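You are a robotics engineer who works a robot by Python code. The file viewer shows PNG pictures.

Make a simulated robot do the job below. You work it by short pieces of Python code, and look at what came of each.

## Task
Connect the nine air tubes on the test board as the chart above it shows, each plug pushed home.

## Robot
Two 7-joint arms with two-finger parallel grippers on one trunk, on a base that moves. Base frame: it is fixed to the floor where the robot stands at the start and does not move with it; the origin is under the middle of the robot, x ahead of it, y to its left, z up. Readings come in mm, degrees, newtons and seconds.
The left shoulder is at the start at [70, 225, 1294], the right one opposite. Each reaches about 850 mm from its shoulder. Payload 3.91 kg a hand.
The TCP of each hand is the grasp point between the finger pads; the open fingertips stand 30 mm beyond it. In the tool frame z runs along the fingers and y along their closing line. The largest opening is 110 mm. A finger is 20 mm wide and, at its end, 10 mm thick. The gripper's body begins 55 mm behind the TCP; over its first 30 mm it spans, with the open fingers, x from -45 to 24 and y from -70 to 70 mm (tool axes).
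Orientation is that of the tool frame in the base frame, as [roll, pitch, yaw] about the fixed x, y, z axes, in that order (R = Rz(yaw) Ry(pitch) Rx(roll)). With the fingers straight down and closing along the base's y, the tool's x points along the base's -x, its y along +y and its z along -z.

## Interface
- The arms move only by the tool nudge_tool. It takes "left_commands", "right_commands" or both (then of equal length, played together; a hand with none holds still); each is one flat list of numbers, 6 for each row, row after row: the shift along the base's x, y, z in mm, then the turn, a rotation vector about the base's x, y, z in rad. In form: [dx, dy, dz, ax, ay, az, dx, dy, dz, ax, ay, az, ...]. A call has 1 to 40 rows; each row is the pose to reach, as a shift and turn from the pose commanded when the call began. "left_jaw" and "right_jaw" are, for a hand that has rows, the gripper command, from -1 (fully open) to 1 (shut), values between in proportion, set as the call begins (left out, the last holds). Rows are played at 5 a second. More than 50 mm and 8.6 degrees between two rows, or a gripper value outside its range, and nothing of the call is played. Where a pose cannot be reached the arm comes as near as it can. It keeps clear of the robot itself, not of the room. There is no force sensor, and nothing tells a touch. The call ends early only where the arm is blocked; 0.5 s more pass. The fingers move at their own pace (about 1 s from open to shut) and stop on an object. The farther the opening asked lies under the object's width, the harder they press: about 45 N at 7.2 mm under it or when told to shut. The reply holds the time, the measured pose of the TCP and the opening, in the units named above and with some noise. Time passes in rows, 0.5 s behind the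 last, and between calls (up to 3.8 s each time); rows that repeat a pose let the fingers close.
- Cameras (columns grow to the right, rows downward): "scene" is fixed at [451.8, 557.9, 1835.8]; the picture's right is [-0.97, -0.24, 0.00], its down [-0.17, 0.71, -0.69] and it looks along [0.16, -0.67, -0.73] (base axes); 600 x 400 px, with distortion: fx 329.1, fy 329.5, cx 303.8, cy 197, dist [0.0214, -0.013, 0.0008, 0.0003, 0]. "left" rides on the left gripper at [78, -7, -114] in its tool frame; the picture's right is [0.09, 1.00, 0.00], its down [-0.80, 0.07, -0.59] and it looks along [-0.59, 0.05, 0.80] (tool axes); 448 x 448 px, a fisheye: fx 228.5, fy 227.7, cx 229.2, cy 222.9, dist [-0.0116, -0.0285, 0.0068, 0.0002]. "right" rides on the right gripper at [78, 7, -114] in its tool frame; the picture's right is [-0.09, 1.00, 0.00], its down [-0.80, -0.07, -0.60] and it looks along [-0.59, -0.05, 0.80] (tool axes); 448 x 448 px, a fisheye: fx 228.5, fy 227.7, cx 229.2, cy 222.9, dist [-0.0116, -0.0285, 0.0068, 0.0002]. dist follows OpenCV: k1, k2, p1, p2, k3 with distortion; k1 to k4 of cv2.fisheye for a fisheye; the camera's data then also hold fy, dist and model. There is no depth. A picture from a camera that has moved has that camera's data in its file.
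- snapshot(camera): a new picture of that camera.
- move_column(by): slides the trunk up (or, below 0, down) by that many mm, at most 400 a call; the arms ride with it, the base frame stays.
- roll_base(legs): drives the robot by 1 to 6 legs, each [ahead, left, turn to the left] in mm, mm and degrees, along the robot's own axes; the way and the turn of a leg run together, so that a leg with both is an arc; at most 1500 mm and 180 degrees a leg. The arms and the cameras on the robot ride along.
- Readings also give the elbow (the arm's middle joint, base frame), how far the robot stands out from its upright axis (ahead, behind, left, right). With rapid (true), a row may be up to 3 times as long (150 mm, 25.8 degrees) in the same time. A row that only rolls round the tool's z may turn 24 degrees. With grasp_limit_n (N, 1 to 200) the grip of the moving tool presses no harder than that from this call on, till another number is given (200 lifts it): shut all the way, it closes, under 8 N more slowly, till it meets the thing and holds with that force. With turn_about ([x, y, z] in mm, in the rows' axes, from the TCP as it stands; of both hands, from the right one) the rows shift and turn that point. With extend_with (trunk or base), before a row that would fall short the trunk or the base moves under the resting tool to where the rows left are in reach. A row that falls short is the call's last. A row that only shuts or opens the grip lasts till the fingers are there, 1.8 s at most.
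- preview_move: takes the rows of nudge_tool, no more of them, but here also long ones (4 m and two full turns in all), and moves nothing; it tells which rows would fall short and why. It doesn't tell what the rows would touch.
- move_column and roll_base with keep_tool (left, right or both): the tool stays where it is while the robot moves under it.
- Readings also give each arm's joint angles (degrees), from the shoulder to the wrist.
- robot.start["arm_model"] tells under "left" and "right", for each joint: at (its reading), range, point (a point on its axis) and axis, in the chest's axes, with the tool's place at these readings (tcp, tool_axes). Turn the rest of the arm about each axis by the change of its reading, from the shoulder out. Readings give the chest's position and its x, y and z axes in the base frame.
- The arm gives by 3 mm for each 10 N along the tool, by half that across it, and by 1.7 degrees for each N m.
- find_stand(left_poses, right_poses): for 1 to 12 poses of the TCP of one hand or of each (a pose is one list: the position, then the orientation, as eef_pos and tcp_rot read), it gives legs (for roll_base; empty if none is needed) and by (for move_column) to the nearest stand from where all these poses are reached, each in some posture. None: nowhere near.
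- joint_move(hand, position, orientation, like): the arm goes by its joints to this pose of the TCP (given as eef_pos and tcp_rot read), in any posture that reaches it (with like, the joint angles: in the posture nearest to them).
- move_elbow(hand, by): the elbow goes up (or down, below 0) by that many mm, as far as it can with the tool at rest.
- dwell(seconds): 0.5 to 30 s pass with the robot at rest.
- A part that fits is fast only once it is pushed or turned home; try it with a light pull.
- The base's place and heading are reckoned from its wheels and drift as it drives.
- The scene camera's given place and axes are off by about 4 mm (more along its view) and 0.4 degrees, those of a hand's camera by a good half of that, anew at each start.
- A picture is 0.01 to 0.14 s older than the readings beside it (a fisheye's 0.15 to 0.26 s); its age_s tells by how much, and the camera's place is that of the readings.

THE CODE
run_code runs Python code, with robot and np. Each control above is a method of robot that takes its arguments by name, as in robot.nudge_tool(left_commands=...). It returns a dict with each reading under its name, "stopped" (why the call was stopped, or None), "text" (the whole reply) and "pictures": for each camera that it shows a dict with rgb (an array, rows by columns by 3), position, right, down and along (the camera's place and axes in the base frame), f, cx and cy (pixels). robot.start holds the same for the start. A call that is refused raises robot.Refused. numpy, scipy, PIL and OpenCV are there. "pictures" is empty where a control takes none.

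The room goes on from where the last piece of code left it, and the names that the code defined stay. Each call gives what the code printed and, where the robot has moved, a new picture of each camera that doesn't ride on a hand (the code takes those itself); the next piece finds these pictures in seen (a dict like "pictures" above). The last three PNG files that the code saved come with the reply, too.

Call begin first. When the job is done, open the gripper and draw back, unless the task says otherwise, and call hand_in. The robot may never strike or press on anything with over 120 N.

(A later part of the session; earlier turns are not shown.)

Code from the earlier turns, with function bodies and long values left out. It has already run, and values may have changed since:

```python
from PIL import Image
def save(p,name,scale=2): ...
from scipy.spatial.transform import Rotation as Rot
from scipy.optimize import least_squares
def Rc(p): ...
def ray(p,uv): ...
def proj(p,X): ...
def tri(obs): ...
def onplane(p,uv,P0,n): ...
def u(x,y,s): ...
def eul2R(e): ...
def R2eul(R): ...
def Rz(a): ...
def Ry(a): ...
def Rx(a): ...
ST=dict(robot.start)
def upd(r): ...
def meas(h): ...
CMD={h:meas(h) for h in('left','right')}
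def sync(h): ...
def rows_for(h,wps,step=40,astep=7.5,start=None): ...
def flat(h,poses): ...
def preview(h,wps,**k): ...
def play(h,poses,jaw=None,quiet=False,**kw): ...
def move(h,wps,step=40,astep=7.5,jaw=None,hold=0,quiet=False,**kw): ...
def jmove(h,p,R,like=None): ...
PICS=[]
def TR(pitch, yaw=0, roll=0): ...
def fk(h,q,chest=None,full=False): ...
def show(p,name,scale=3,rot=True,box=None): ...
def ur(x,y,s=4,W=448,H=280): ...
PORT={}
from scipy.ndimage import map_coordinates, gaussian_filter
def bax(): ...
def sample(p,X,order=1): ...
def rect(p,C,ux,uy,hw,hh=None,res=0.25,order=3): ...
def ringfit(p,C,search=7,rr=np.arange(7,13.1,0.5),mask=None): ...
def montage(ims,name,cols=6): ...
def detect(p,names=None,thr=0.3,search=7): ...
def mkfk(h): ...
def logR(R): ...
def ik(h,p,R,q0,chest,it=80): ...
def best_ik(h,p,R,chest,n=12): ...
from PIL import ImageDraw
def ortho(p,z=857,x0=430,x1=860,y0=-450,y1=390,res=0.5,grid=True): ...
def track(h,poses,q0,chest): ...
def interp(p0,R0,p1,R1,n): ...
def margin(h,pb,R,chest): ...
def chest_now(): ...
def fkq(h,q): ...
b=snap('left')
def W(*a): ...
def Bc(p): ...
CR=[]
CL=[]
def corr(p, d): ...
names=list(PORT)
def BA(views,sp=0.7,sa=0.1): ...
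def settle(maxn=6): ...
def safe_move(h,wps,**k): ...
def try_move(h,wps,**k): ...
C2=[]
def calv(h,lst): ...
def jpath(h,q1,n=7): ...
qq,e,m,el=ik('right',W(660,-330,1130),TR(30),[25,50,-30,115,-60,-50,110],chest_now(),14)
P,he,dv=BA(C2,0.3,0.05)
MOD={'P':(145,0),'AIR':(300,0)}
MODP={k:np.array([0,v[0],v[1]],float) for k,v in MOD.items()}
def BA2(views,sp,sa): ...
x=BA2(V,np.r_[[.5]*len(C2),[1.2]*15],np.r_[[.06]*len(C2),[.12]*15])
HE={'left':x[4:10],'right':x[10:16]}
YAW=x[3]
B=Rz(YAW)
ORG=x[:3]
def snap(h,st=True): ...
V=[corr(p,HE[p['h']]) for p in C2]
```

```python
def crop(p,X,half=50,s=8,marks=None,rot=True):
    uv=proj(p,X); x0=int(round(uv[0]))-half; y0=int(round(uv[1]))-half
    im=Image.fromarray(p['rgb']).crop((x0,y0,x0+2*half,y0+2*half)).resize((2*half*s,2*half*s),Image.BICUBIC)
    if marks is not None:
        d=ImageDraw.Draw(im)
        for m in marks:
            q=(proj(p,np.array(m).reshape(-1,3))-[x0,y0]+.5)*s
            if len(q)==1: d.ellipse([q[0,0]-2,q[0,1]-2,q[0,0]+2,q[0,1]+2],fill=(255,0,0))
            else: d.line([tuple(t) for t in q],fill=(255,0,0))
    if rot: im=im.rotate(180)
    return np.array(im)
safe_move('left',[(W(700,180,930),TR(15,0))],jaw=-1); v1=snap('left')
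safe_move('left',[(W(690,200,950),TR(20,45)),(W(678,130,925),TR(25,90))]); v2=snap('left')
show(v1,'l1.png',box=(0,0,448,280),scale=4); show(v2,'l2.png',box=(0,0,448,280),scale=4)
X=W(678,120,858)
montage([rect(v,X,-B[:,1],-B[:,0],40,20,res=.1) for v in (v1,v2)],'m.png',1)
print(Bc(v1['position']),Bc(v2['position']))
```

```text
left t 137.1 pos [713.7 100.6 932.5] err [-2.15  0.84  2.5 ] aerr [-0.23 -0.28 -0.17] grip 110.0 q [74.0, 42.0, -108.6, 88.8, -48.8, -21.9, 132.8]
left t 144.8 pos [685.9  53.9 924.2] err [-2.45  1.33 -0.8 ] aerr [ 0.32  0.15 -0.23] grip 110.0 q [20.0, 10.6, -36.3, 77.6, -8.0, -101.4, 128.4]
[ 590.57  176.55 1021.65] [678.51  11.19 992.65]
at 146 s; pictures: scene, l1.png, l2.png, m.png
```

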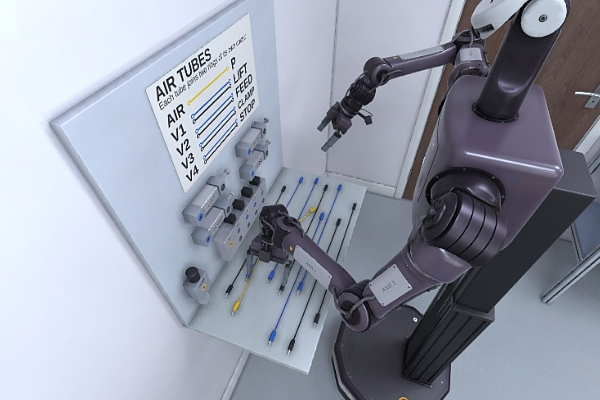

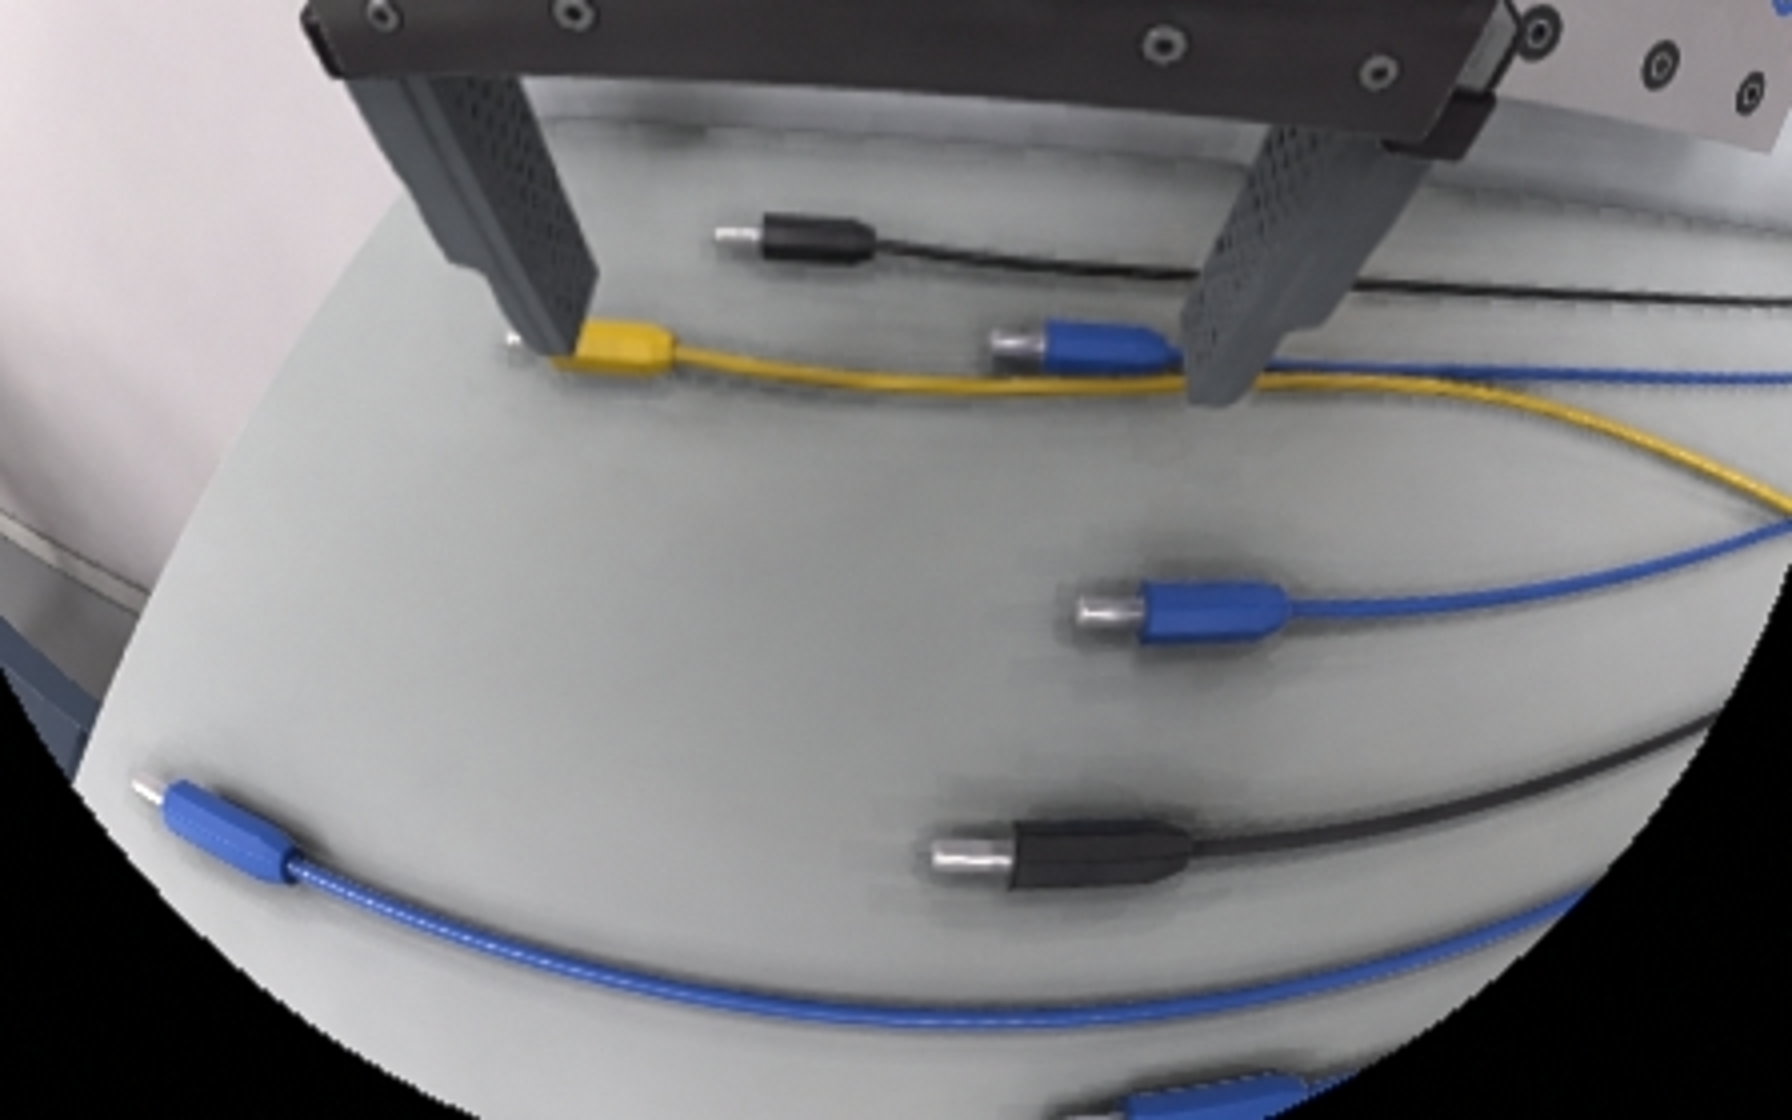

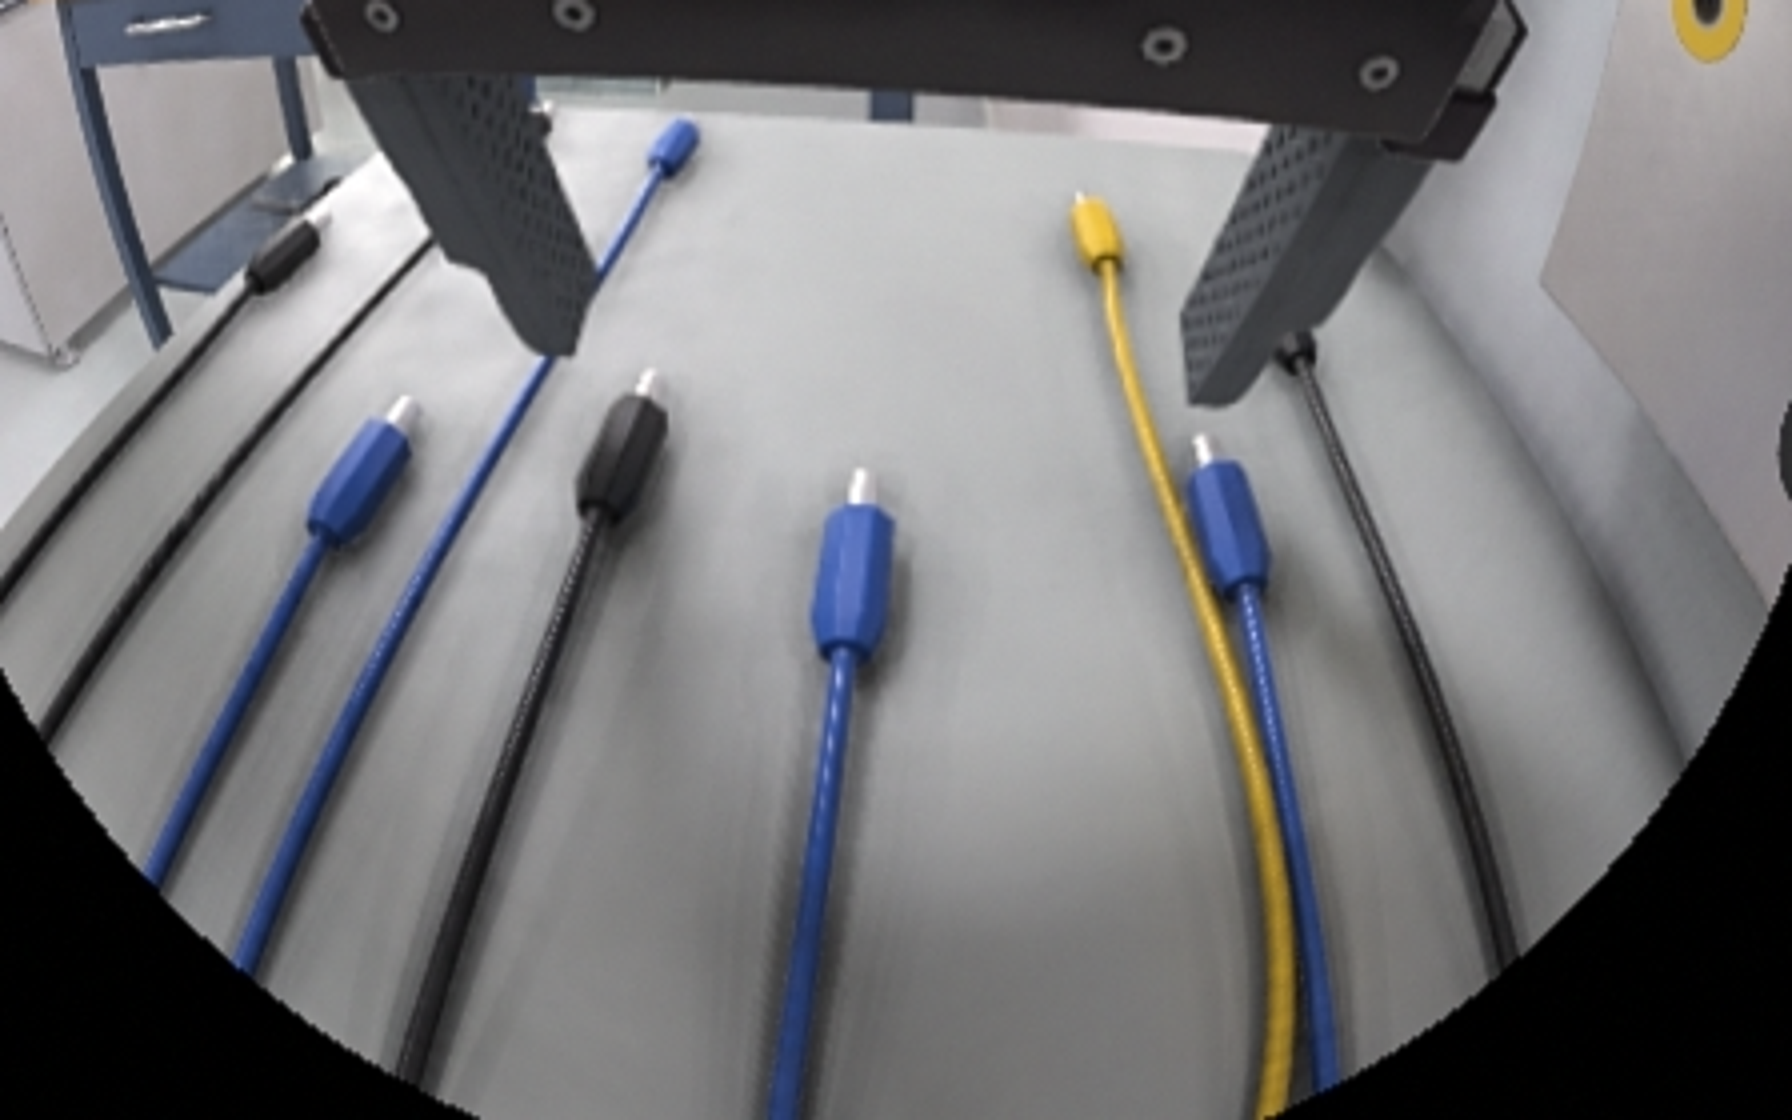

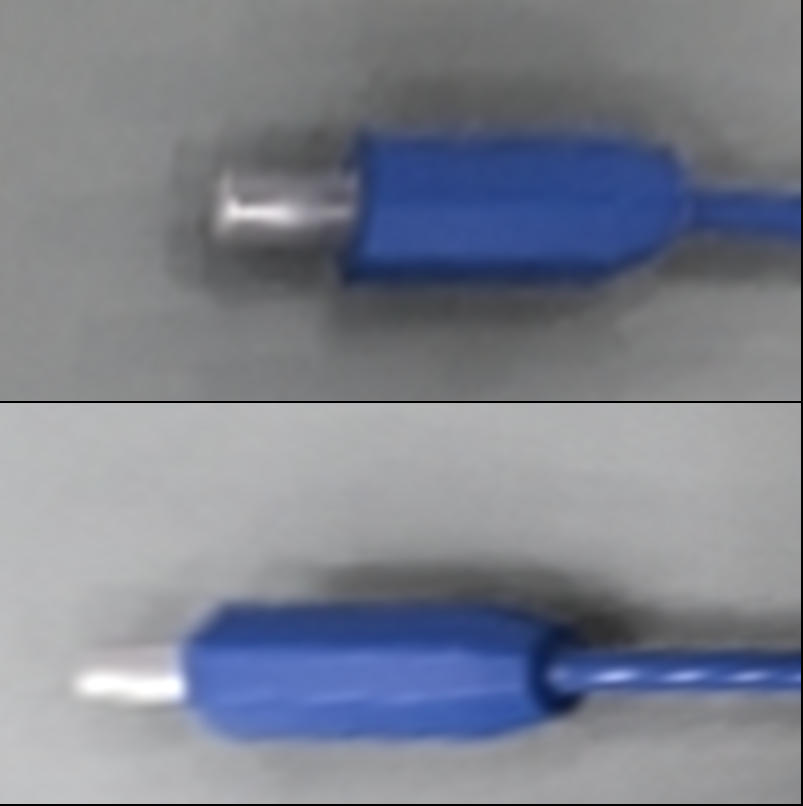

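```python
from scipy.spatial import ConvexHull
PL=dict(r=6.5,L=26.,T=6.,rb=4.2,rs=3.,Ls=13.,rt=2.)
def axis_dir(yaw,pitch): # board-frame yaw, pitch up
    return B@np.array([np.cos(np.radians(yaw))*np.cos(np.radians(pitch)),np.sin(np.radians(yaw))*np.cos(np.radians(pitch)),np.sin(np.radians(pitch))])
def dir_ang(d):
    d=Bc(d); return np.degrees(np.arctan2(d[1],d[0])),np.degrees(np.arcsin(d[2]/np.linalg.norm(d)))
def plug_parts(F,d,pl=None,side=None,tube=10):
    pl=pl or PL
    e1=np.cross([0,0,1.],d) if side is None else side-d*(side@d)
    e1=e1/np.linalg.norm(e1); e2=np.cross(d,e1)
    def ring(s,r,n=8):
        th=(np.arange(n)+.5)*2*np.pi/n; r=r/np.cos(np.pi/n)
        return F+s*d+r*(np.cos(th)[:,None]*e1+np.sin(th)[:,None]*e2)
    body=np.r_[ring(0,pl['r']),ring(-pl['L'],pl['r']),ring(-pl['L']-pl['T'],pl['rb'])]
    stem=np.r_[ring(0,pl['rs'],12),ring(pl['Ls']-.7,pl['rs'],12),ring(pl['Ls'],pl['rs']-.7,12)]
    tb=np.r_[ring(-pl['L']-pl['T'],pl['rt'],8),ring(-pl['L']-pl['T']-tube,pl['rt'],8)]
    return body,stem,tb
def sdf(uv,px):
    h=ConvexHull(uv); return (px@h.equations[:,:2].T+h.equations[:,2]).max(1)
def outline(p,pts):
    uv=proj(p,pts); h=ConvexHull(uv); v=list(h.vertices); return pts[v+v[:1]]
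def feat(p,col):
    im=p['rgb'].astype(float)
    if col=='b': return im[...,2]-im[...,0]-0.5*im.mean(2)
    if col=='y': return im[...,0]-1.5*im[...,2]
    return -im.mean(2)
def plug_fit(views,F,d,col,free=(0,1,2,3,4),pl=None,extra=None,masks=None,iters=(4,2.2,2.2),side=None):
    yaw,pit=dir_ang(d); x=np.r_[Bc(F),yaw,pit]; free=list(free); pl=dict(pl or PL); ex=list(extra or [])
    def un(v):
        y=x.copy(); y[free]=v[:len(free)]; q=dict(pl); q.update(dict(zip(ex,v[len(free):]))); return y,q
    v=np.r_[x[free],[pl[k] for k in ex]]
    for band in iters:
        y,q=un(v); data=[]
        for i,p in enumerate(views):
            body,stem,tb=plug_parts(W(y[:3]),axis_dir(y[3],y[4]),q,side)
            uv=proj(p,body); lo=np.maximum(np.floor(uv.min(0)-8),0).astype(int); hi=np.minimum(np.ceil(uv.max(0)+8),447).astype(int)
            px=np.stack(np.meshgrid(np.arange(lo[0],hi[0]+1),np.arange(lo[1],hi[1]+1)),-1).reshape(-1,2)
            s=sdf(uv,px); k=np.abs(s)<band
            if masks and masks[i] is not None: k&=masks[i](px)
            px=px[k]; data.append((p,px,feat(p,col)[px[:,1],px[:,0]]))
        def res(v):
            y,q=un(v); r=[]
            for p,px,f in data:
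                body,stem,tb=plug_parts(W(y[:3]),axis_dir(y[3],y[4]),q,side)
                w=0.45 if band<3 else 0.9
                m=1/(1+np.exp(np.minimum(sdf(proj(p,body),px),sdf(proj(p,tb),px))/w))
                ms=(1-m)/(1+np.exp(sdf(proj(p,stem),px)/w))
                A=np.c_[m,ms,np.ones(len(m))]; c=np.linalg.lstsq(A,f,rcond=None)[0]
                r.append((A@c-f)/f.std())
            return np.concatenate(r)
        o=least_squares(res,v,diff_step=None,x_scale=1,loss='soft_l1',f_scale=.5,max_nfev=25); v=o.x
    y,q=un(v)
    return W(y[:3]),axis_dir(y[3],y[4]),y,np.sqrt(np.mean(o.fun**2)),q
def plug_view(p,F,d,half=32,s=7,pl=None,more=[]):
    body,stem,tb=plug_parts(F,d,pl)
    return crop(p,F-8*d,half,s,[outline(p,body),outline(p,stem)]+more)
ims=[]
for col,F0 in [('b',(671,128,867)),('k',(624,156,867)),('b',(743,146,867))]:
    F,d,y,e,q=plug_fit([v1,v2],W(F0),axis_dir(90,0),col,extra=['r','L'])
    print(col,y,e,q); ims+=[plug_view(v,F,d,pl=q) for v in (v1,v2)]
montage(ims,'m.png',4)
```

```text
b [671.83 126.6  867.33  90.05  -0.52] 0.3361668589837193 {'r': np.float64(5.981965669374827), 'L': np.float64(22.466527365644904), 'T': 6.0, 'rb': 4.2, 'rs': 3.0, 'Ls': 13.0, 'rt': 2.0}
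k [623.37 150.95 866.99  92.78   7.96] 0.6694086758596467 {'r': np.float64(6.371034196943776), 'L': np.float64(25.930878025766546), 'T': 6.0, 'rb': 4.2, 'rs': 3.0, 'Ls': 13.0, 'rt': 2.0}
b [742.91 143.   867.97  90.72   1.11] 0.48391100435608825 {'r': np.float64(5.893527639628337), 'L': np.float64(23.338464523559736), 'T': 6.0, 'rb': 4.2, 'rs': 3.0, 'Ls': 13.0, 'rt': 2.0}
at 146 s; pictures: m.png
```

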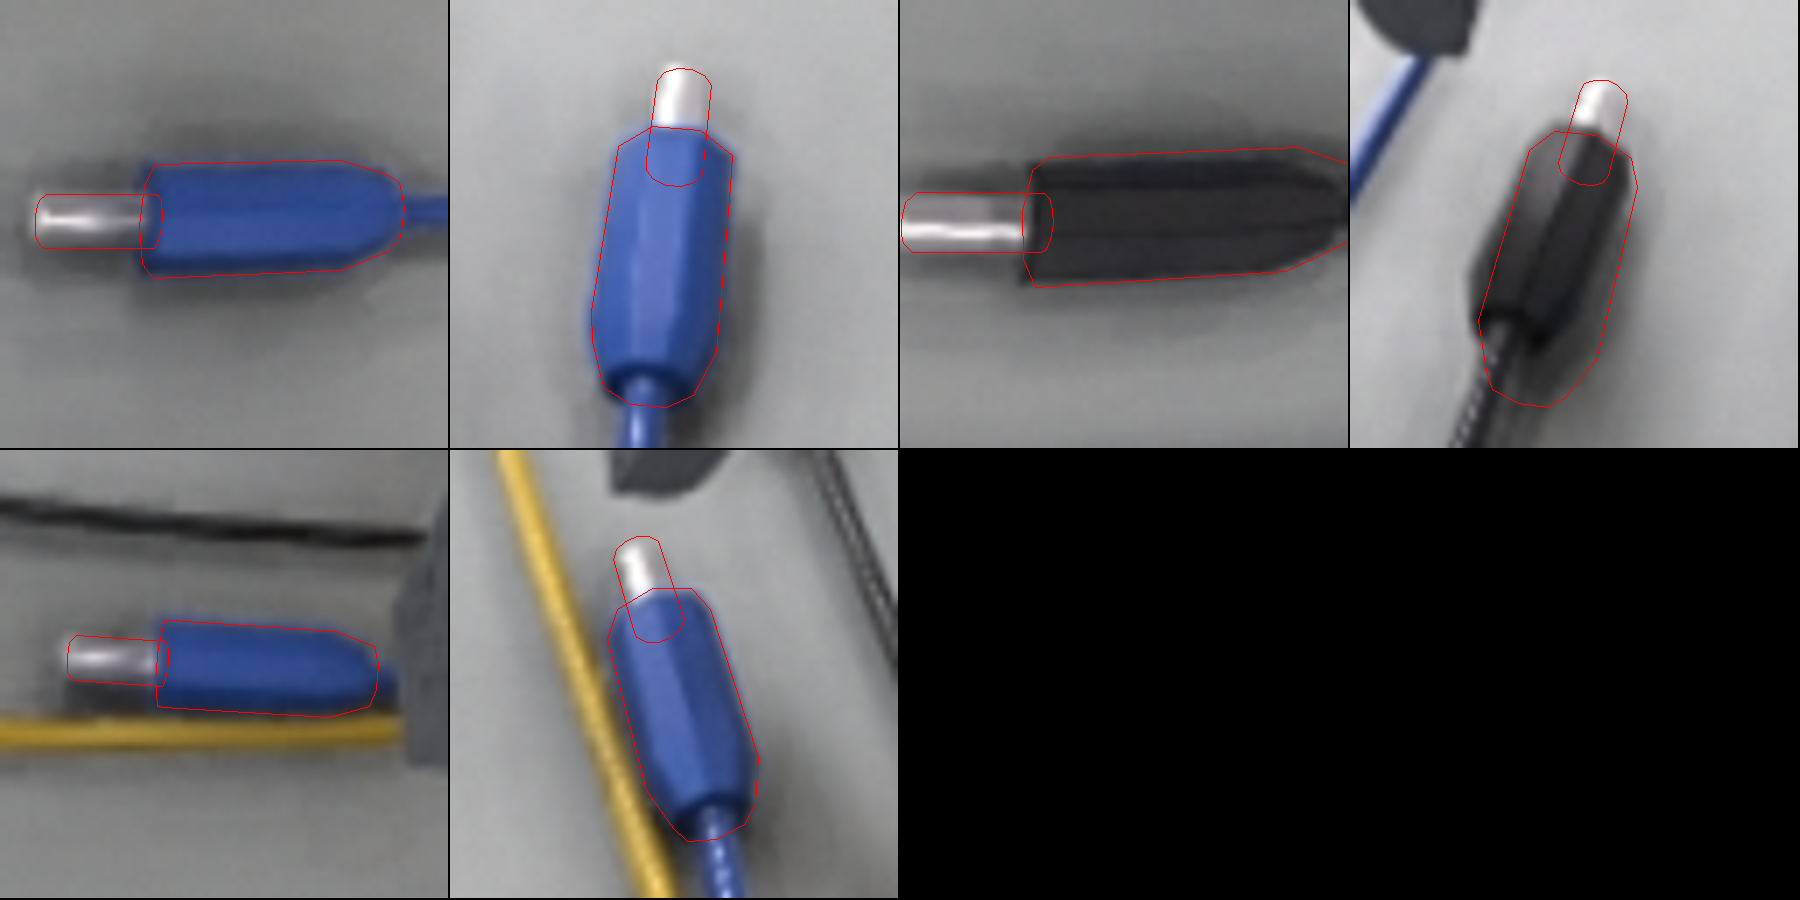

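```python
PL=dict(r=6.,L=23.,T=7.,rb=3.8,rs=3.,Ls=13.5,rt=2.)
def feat(p,col):
    key='feat'+col
    if key not in p:
        im=p['rgb'].astype(float)+8; lg=np.log(im)
        if col=='b': f=-lg[...,0]+0.4*lg[...,2]
        elif col=='y': f=-lg[...,2]+0.7*lg[...,0]
        else: f=-lg.mean(2)
        p[key]=f
    return p[key]
def edge_pts(p,F,d,q,side,step=1.5):
    body,stem,tb=plug_parts(F,d,q,side); uv=proj(p,body); h=ConvexHull(uv); v=list(h.vertices); tuv=proj(p,tb); out=[]
    for i,j in zip(v,v[1:]+v[:1]):
        e=uv[j]-uv[i]; L=np.linalg.norm(e)
        if L<1: continue
        n=np.array([e[1],-e[0]])/L; k=max(1,int(L/step))
        for t in (np.arange(k)+.5)/k: out.append((i,j,t,uv[i]+t*e,n))
    c=np.array([o[3] for o in out]); keep=sdf(tuv,c)>1.2
    return [o for o,k in zip(out,keep) if k]
def plug_fit(views,F,d,col,free=(0,1,2,3,4),pl=None,extra=None,masks=None,iters=(6,4,2.5,1.5,1.5),side=None,prior=None):
    yaw,pit=dir_ang(d); x=np.r_[Bc(F),yaw,pit]; free=list(free); pl=dict(pl or PL); ex=list(extra or [])
    def un(v):
        y=x.copy(); y[free]=v[:len(free)]; q=dict(pl); q.update(dict(zip(ex,v[len(free):]))); return y,q
    v=np.r_[x[free],[pl[k] for k in ex]]
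    for band in iters:
        y,q=un(v); data=[]
        for iv,p in enumerate(views):
            E=edge_pts(p,W(y[:3]),axis_dir(y[3],y[4]),q,side)
            c=np.array([o[3] for o in E]); n=np.array([o[4] for o in E]); I=np.array([o[0] for o in E]); J=np.array([o[1] for o in E]); T=np.array([o[2] for o in E])
            s=np.arange(-band-.5,band+.51,.125); pts=c[:,None]+s[None,:,None]*n[:,None]
            f=map_coordinates(feat(p,col),[pts[...,1],pts[...,0]],order=3,mode='nearest'); g=f[:,:-8]-f[:,8:]; sm=s[4:-4]
            k=(g*np.exp(-(sm/band)**2/3)).argmax(1); gm=g[np.arange(len(g)),k]; tgt=c+sm[k][:,None]*n
            w=np.clip(gm/np.median(gm),0,1)*((k>0)&(k<len(sm)-1))
            if masks and masks[iv] is not None: w=w*masks[iv](c)
            data.append((p,I,J,T,n,tgt,w))
        def res(v):
            y,q=un(v); r=[]; body=plug_parts(W(y[:3]),axis_dir(y[3],y[4]),q,side)[0]
            for p,I,J,T,n,tgt,w in data:
                uv=proj(p,body); c=uv[I]+T[:,None]*(uv[J]-uv[I]); r.append(w*((c-tgt)*n).sum(1))
            r.append((y-x)[free]*(0.01 if prior is None else np.array(prior)[free]))
            return np.concatenate(r)
        o=least_squares(res,v,loss='soft_l1' if band>3 else 'cauchy',f_scale=.5 if band<3 else 1); v=o.x
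    y,q=un(v)
    return W(y[:3]),axis_dir(y[3],y[4]),y,np.median(np.abs(o.fun)),q
ims=[]
for col,F0 in [('b',(671,127,867)),('k',(624,152,867)),('b',(743,143,867))]:
    F,d,y,e,q=plug_fit([v1,v2],W(F0),axis_dir(90,0),col,extra=['r','L','T','rb'])
    print(col,y,e,{k:round(float(v),1) for k,v in q.items()}); ims+=[plug_view(v,F,d,pl=q) for v in (v1,v2)]
F,d,y,e,q=plug_fit([v1,v2],W(731,266,867),axis_dir(90,0),'y'); print(y,e); ims+=[plug_view(v,F,d,pl=q) for v in (v1,v2)]
montage(ims,'m.png',4)
```

```text
b [671.69 126.13 868.1   90.34   1.57] 0.20816444056295638 {'r': 5.8, 'L': 22.6, 'T': 41.0, 'rb': -8.8, 'rs': 3.0, 'Ls': 13.5, 'rt': 2.0}
k [623.12 151.43 867.72  89.6    0.17] 0.12125184298035344 {'r': 5.8, 'L': 22.5, 'T': 5.4, 'rb': 4.2, 'rs': 3.0, 'Ls': 13.5, 'rt': 2.0}
b [743.96 143.35 866.01  84.72  -6.58] 0.11925045622384972 {'r': 6.0, 'L': 20.4, 'T': 12.4, 'rb': 4.5, 'rs': 3.0, 'Ls': 13.5, 'rt': 2.0}
[732.35 262.05 864.53  87.87  -7.35] 0.2470284523735185
at 146 s; pictures: m.png
```

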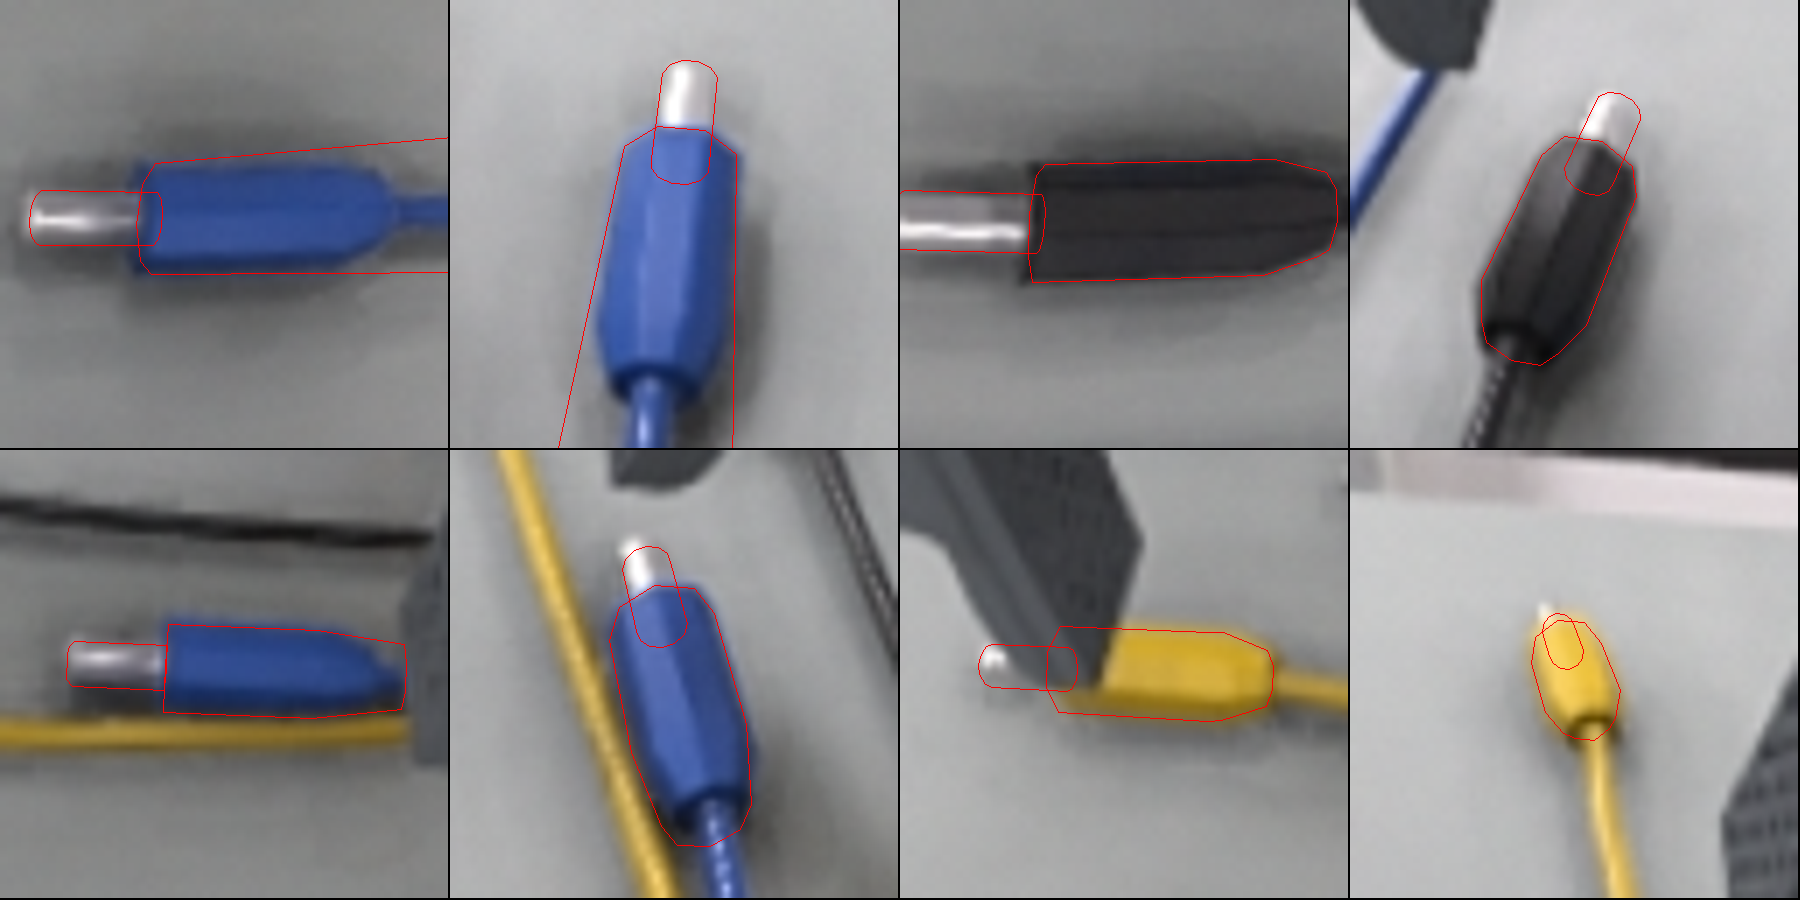

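```python
PL=dict(r=6.,L=22.5,T=5.5,rb=4.2,rs=3.,Ls=13.,rt=2.)
ZP=867.6
def jaw(w): return float(np.clip(1-2*w/110,-1,1))
safe_move('left',[(W(680,140,960),TR(25,90)),(W(690,130,1000),TR(30,0))],jaw=jaw(24))
safe_move('right',[(W(680,-60,1010),TR(50,85))])
p=snap('right'); show(p,'r.png',box=(0,0,448,280),scale=4)
tp,tR=meas('left')
im=Image.fromarray(rect(p,tp+tR@[0,-22,0],tR[:,0],tR[:,2],70,res=.15).astype(np.uint8)); d=ImageDraw.Draw(im)
def tz(x,z): return ((x+70)/.15,(z+70)/.15)
d.line([tz(-10,-55),tz(-10,30),tz(10,30),tz(10,-55)],fill=(255,0,0)); im.save('m.png')
print(Bc(p['position']),ST['left_grip_width'])
```

```text
left t 149.0 pos [ 699.    53.5 1000.4] err [-1.27  2.29  0.4 ] aerr [ 0.07 -0.11 -0.36] grip 23.5 q [13.7, 32.5, -30.5, 106.1, -48.7, -66.5, 86.5]
right t 151.3 pos [ 669.9 -136.9 1007.9] err [ 1.03 -0.46 -2.1 ] aerr [-0.11 -0.04  0.21] grip 109.8 q [80.1, 39.7, -118.8, 90.1, -12.9, 20.6, 59.5]
[ 660.31 -197.51 1024.27] 23.5
at 153 s; pictures: scene, r.png, m.png
```

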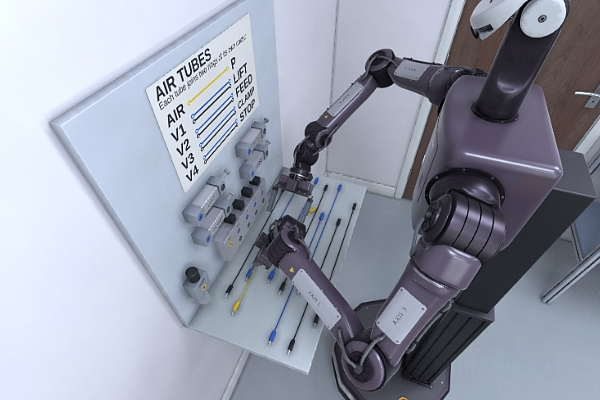

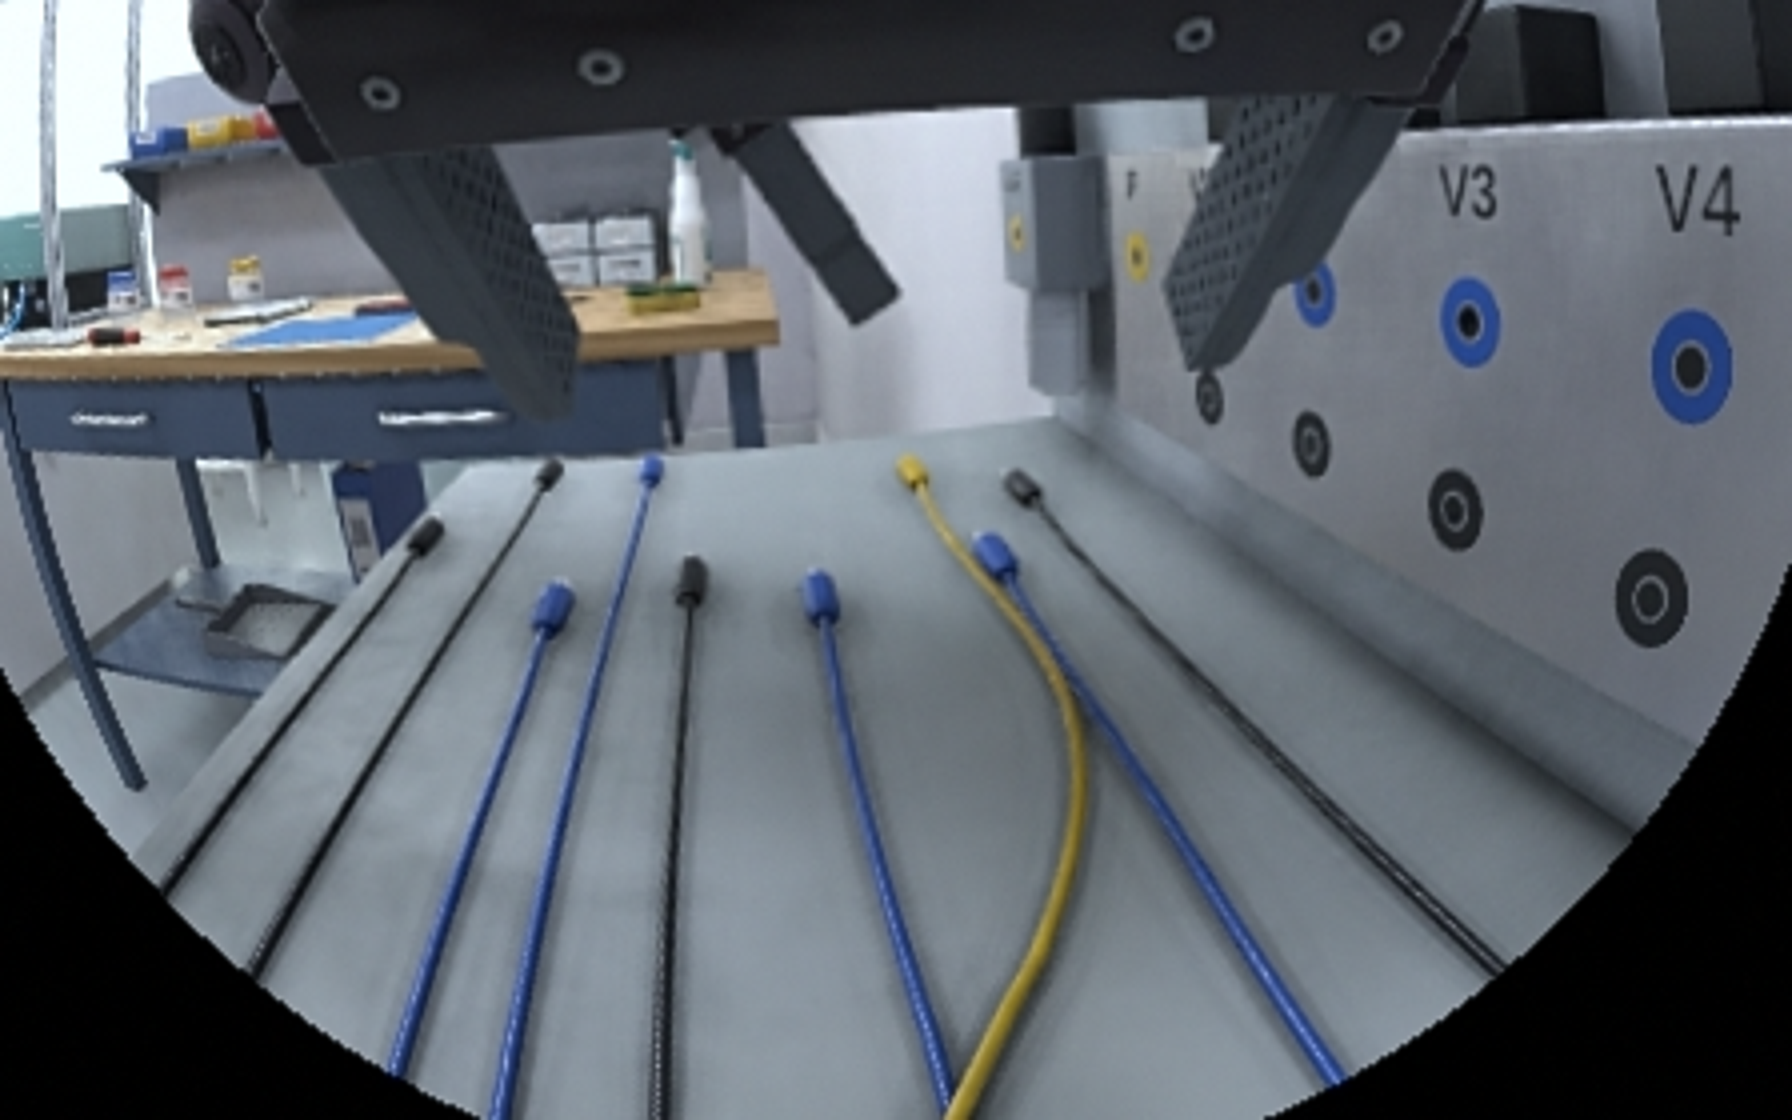

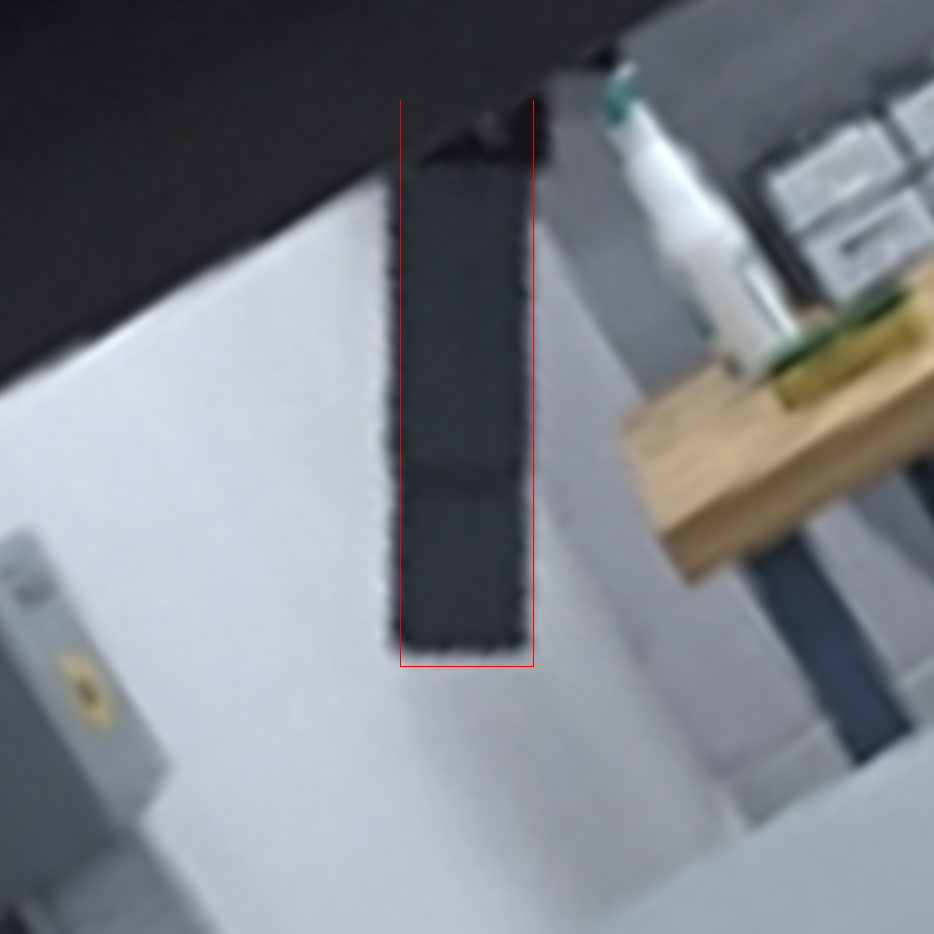

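```python
def toolcam(p):
    tp,tR=p['tcp']; q=dict(p); q['position']=tR.T@(p['position']-tp); q['right'],q['down'],q['along']=(tR.T@Rc(p)).T; return q
TC={'left':toolcam(v2),'right':toolcam(p)}
ims=[]
for h,pic in (('left',v1),('right',corr(C2[2],HE['right']))):
    q=toolcam(pic); print(h,q['position'])
    for s in(1,-1):
        im=Image.fromarray(rect(q,np.array([0,55.*s,15]),[1,0,0],[0,0,1],25,res=.12).astype(np.uint8)); d=ImageDraw.Draw(im)
        tz=lambda x,z:((x+25)/.12,(z+10)/.12)
        d.line([tz(-10,-10),tz(-10,30),tz(10,30),tz(10,-10)],fill=(255,0,0)); ims.append(np.array(im))
montage(ims,'m.png',4)
safe_move('right',[(W(660,-80,1130),TR(75,85))])
p=snap('right'); tp,tR=meas('left')
im=Image.fromarray(rect(p,tp+[0,0,80],B[:,0],[0,0,-1],190,res=.4).astype(np.uint8)); im.save('r.png')
```

```text
left [  79.72   -4.59 -112.87]
right [  76.21    8.84 -113.72]
right t 154.1 pos [ 647.7 -153.9 1128.4] err [ 0.96  0.15 -1.6 ] aerr [ 0.08 -0.1  -0.1 ] grip 109.8 q [78.1, 56.5, -112.1, 101.5, 1.6, 35.4, 62.0]
at 155 s; pictures: scene, m.png, r.png
```

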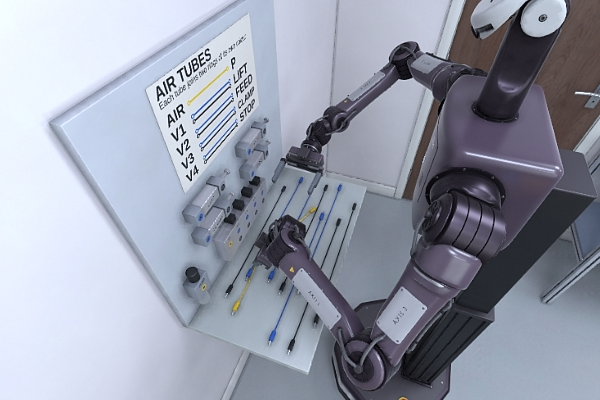

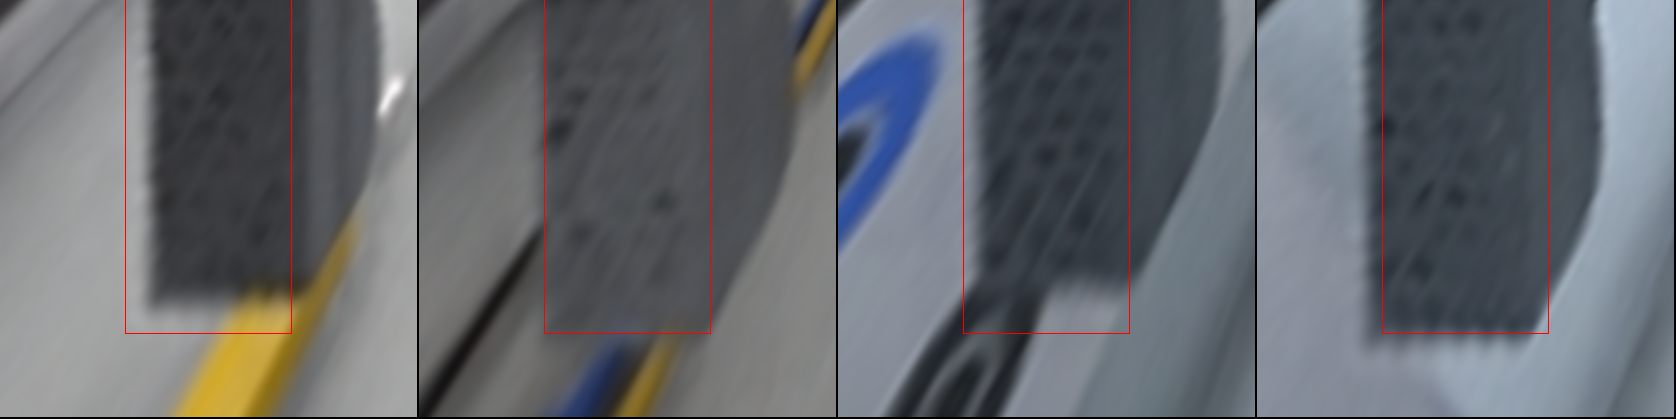

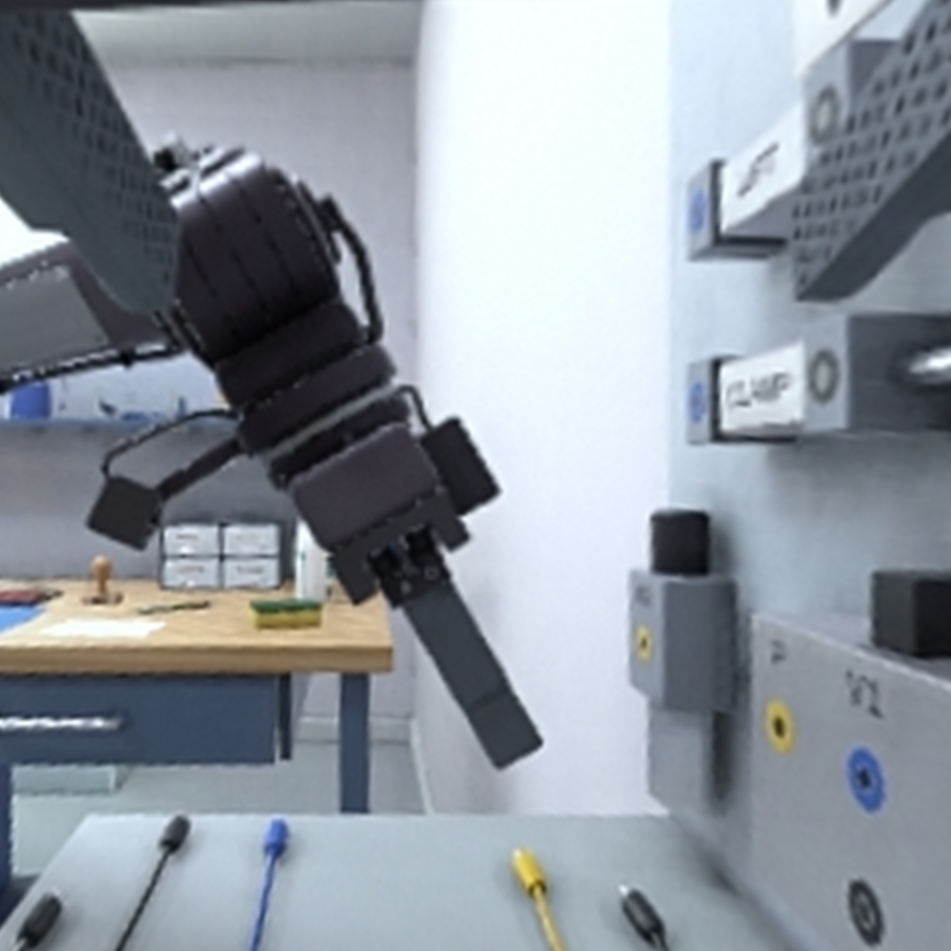

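```python
TH=28.; ZT={'left':29.5,'right':29.5}
def tool_geom(h,th=TH,a=None,hh=5.3):
    s,c=np.sin(np.radians(th)),np.cos(np.radians(th))
    d=np.array([-c,0,s]); up=np.array([-s,0,-c]); a=20*c+3 if a is None else a
    return np.array([10,0,ZT[h]])+a*d+hh*up,d,up
def err(h,p,R):
    pm,Rm=meas(h); return np.array(p)-pm,Rot.from_matrix(R@Rm.T).as_rotvec()
def fine(h,p,R,tol=0.4,atol=0.2,n=4,verbose=True):
    for i in range(n+1):
        settle(); e,ea=err(h,p,R)
        if (np.linalg.norm(e)<tol and np.degrees(np.linalg.norm(ea))<atol) or i==n: break
        if np.linalg.norm(e)>8: print('big error',Bc(e)); raise RuntimeError('big error')
        cp,cR=CMD[h]; move(h,[(cp+e,Rot.from_rotvec(ea).as_matrix()@cR)],quiet=True)
    if verbose: print(h,'fine',i,'err',Bc(e),np.degrees(ea),'grip',ST[h+'_grip_width'])
def rel(h,dp,step=40,**k):
    cp,cR=CMD[h]; return move(h,[(cp+np.array(dp),cR)],step=step,**k)
def grasp_pose(h,F,yaw,th=TH,**k):
    R=TR(th,yaw); return F-R@tool_geom(h,th,**k)[0],R
UP=np.array([0,0,1.])
safe_move('right',[(W(640,-200,1100),TR(45,60))])
Fy=W(731,263,ZP)
gp,gR=grasp_pose('left',Fy,80)
print(Bc(gp))
safe_move('left',[(W(690,200,970),TR(28,45)),(gp+40*UP-B[:,0]*20,gR)],jaw=jaw(26))
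p=snap('left')
F,d,y,e,q=plug_fit([p],Fy,axis_dir(90,0),'y',free=(0,1,3)); print(y,e)
F2,d2,y2,e,q=plug_fit([p,v2],Fy,axis_dir(90,0),'y',free=(0,1,2,3)); print(y2,e)
show(p,'l.png',box=(0,0,448,280),scale=4); montage([plug_view(p,F,d)],'m.png',1)
for nm,uv in [('AIR tr',(628,392)),('AIR br',(625,494)),('AIR tl',(525,392)),('valve tl',(818,412)),('valve bl',(790,540))]:
    print(nm,Bc(onplane(corr(b,HE['left']),ur(*uv,s=3),ORG,B[:,0])))
```

```text
right t 157.4 pos [ 614.4 -271.6 1098.6] err [ 1.09 -0.57 -1.4 ] aerr [ 0.25  0.17 -0.13] grip 109.8 q [90.5, 75.4, -114.9, 119.2, -26.0, 4.7, 68.7]
[726.54 237.71 893.04]
left t 160.3 pos [725.8 155.7 934.4] err [-3.07 -0.66  1.36] aerr [ 0.43 -0.31 -0.21] grip 25.9 q [18.5, 20.7, -29.1, 80.6, -14.7, -94.4, 117.5]
[731.07 257.47 867.6   90.45   0.  ] 0.3654187510200825
[732.38 263.19 863.34  91.66   0.  ] 0.23996281960636578
AIR tr [ 801.92  240.83 1033.21]
AIR br [801.92 240.59 957.41]
AIR tl [ 801.92  294.13 1026.43]
valve tl [ 801.92  142.88 1026.25]
valve bl [801.92 140.38 922.  ]
at 161 s; pictures: scene, l.png, m.png
```

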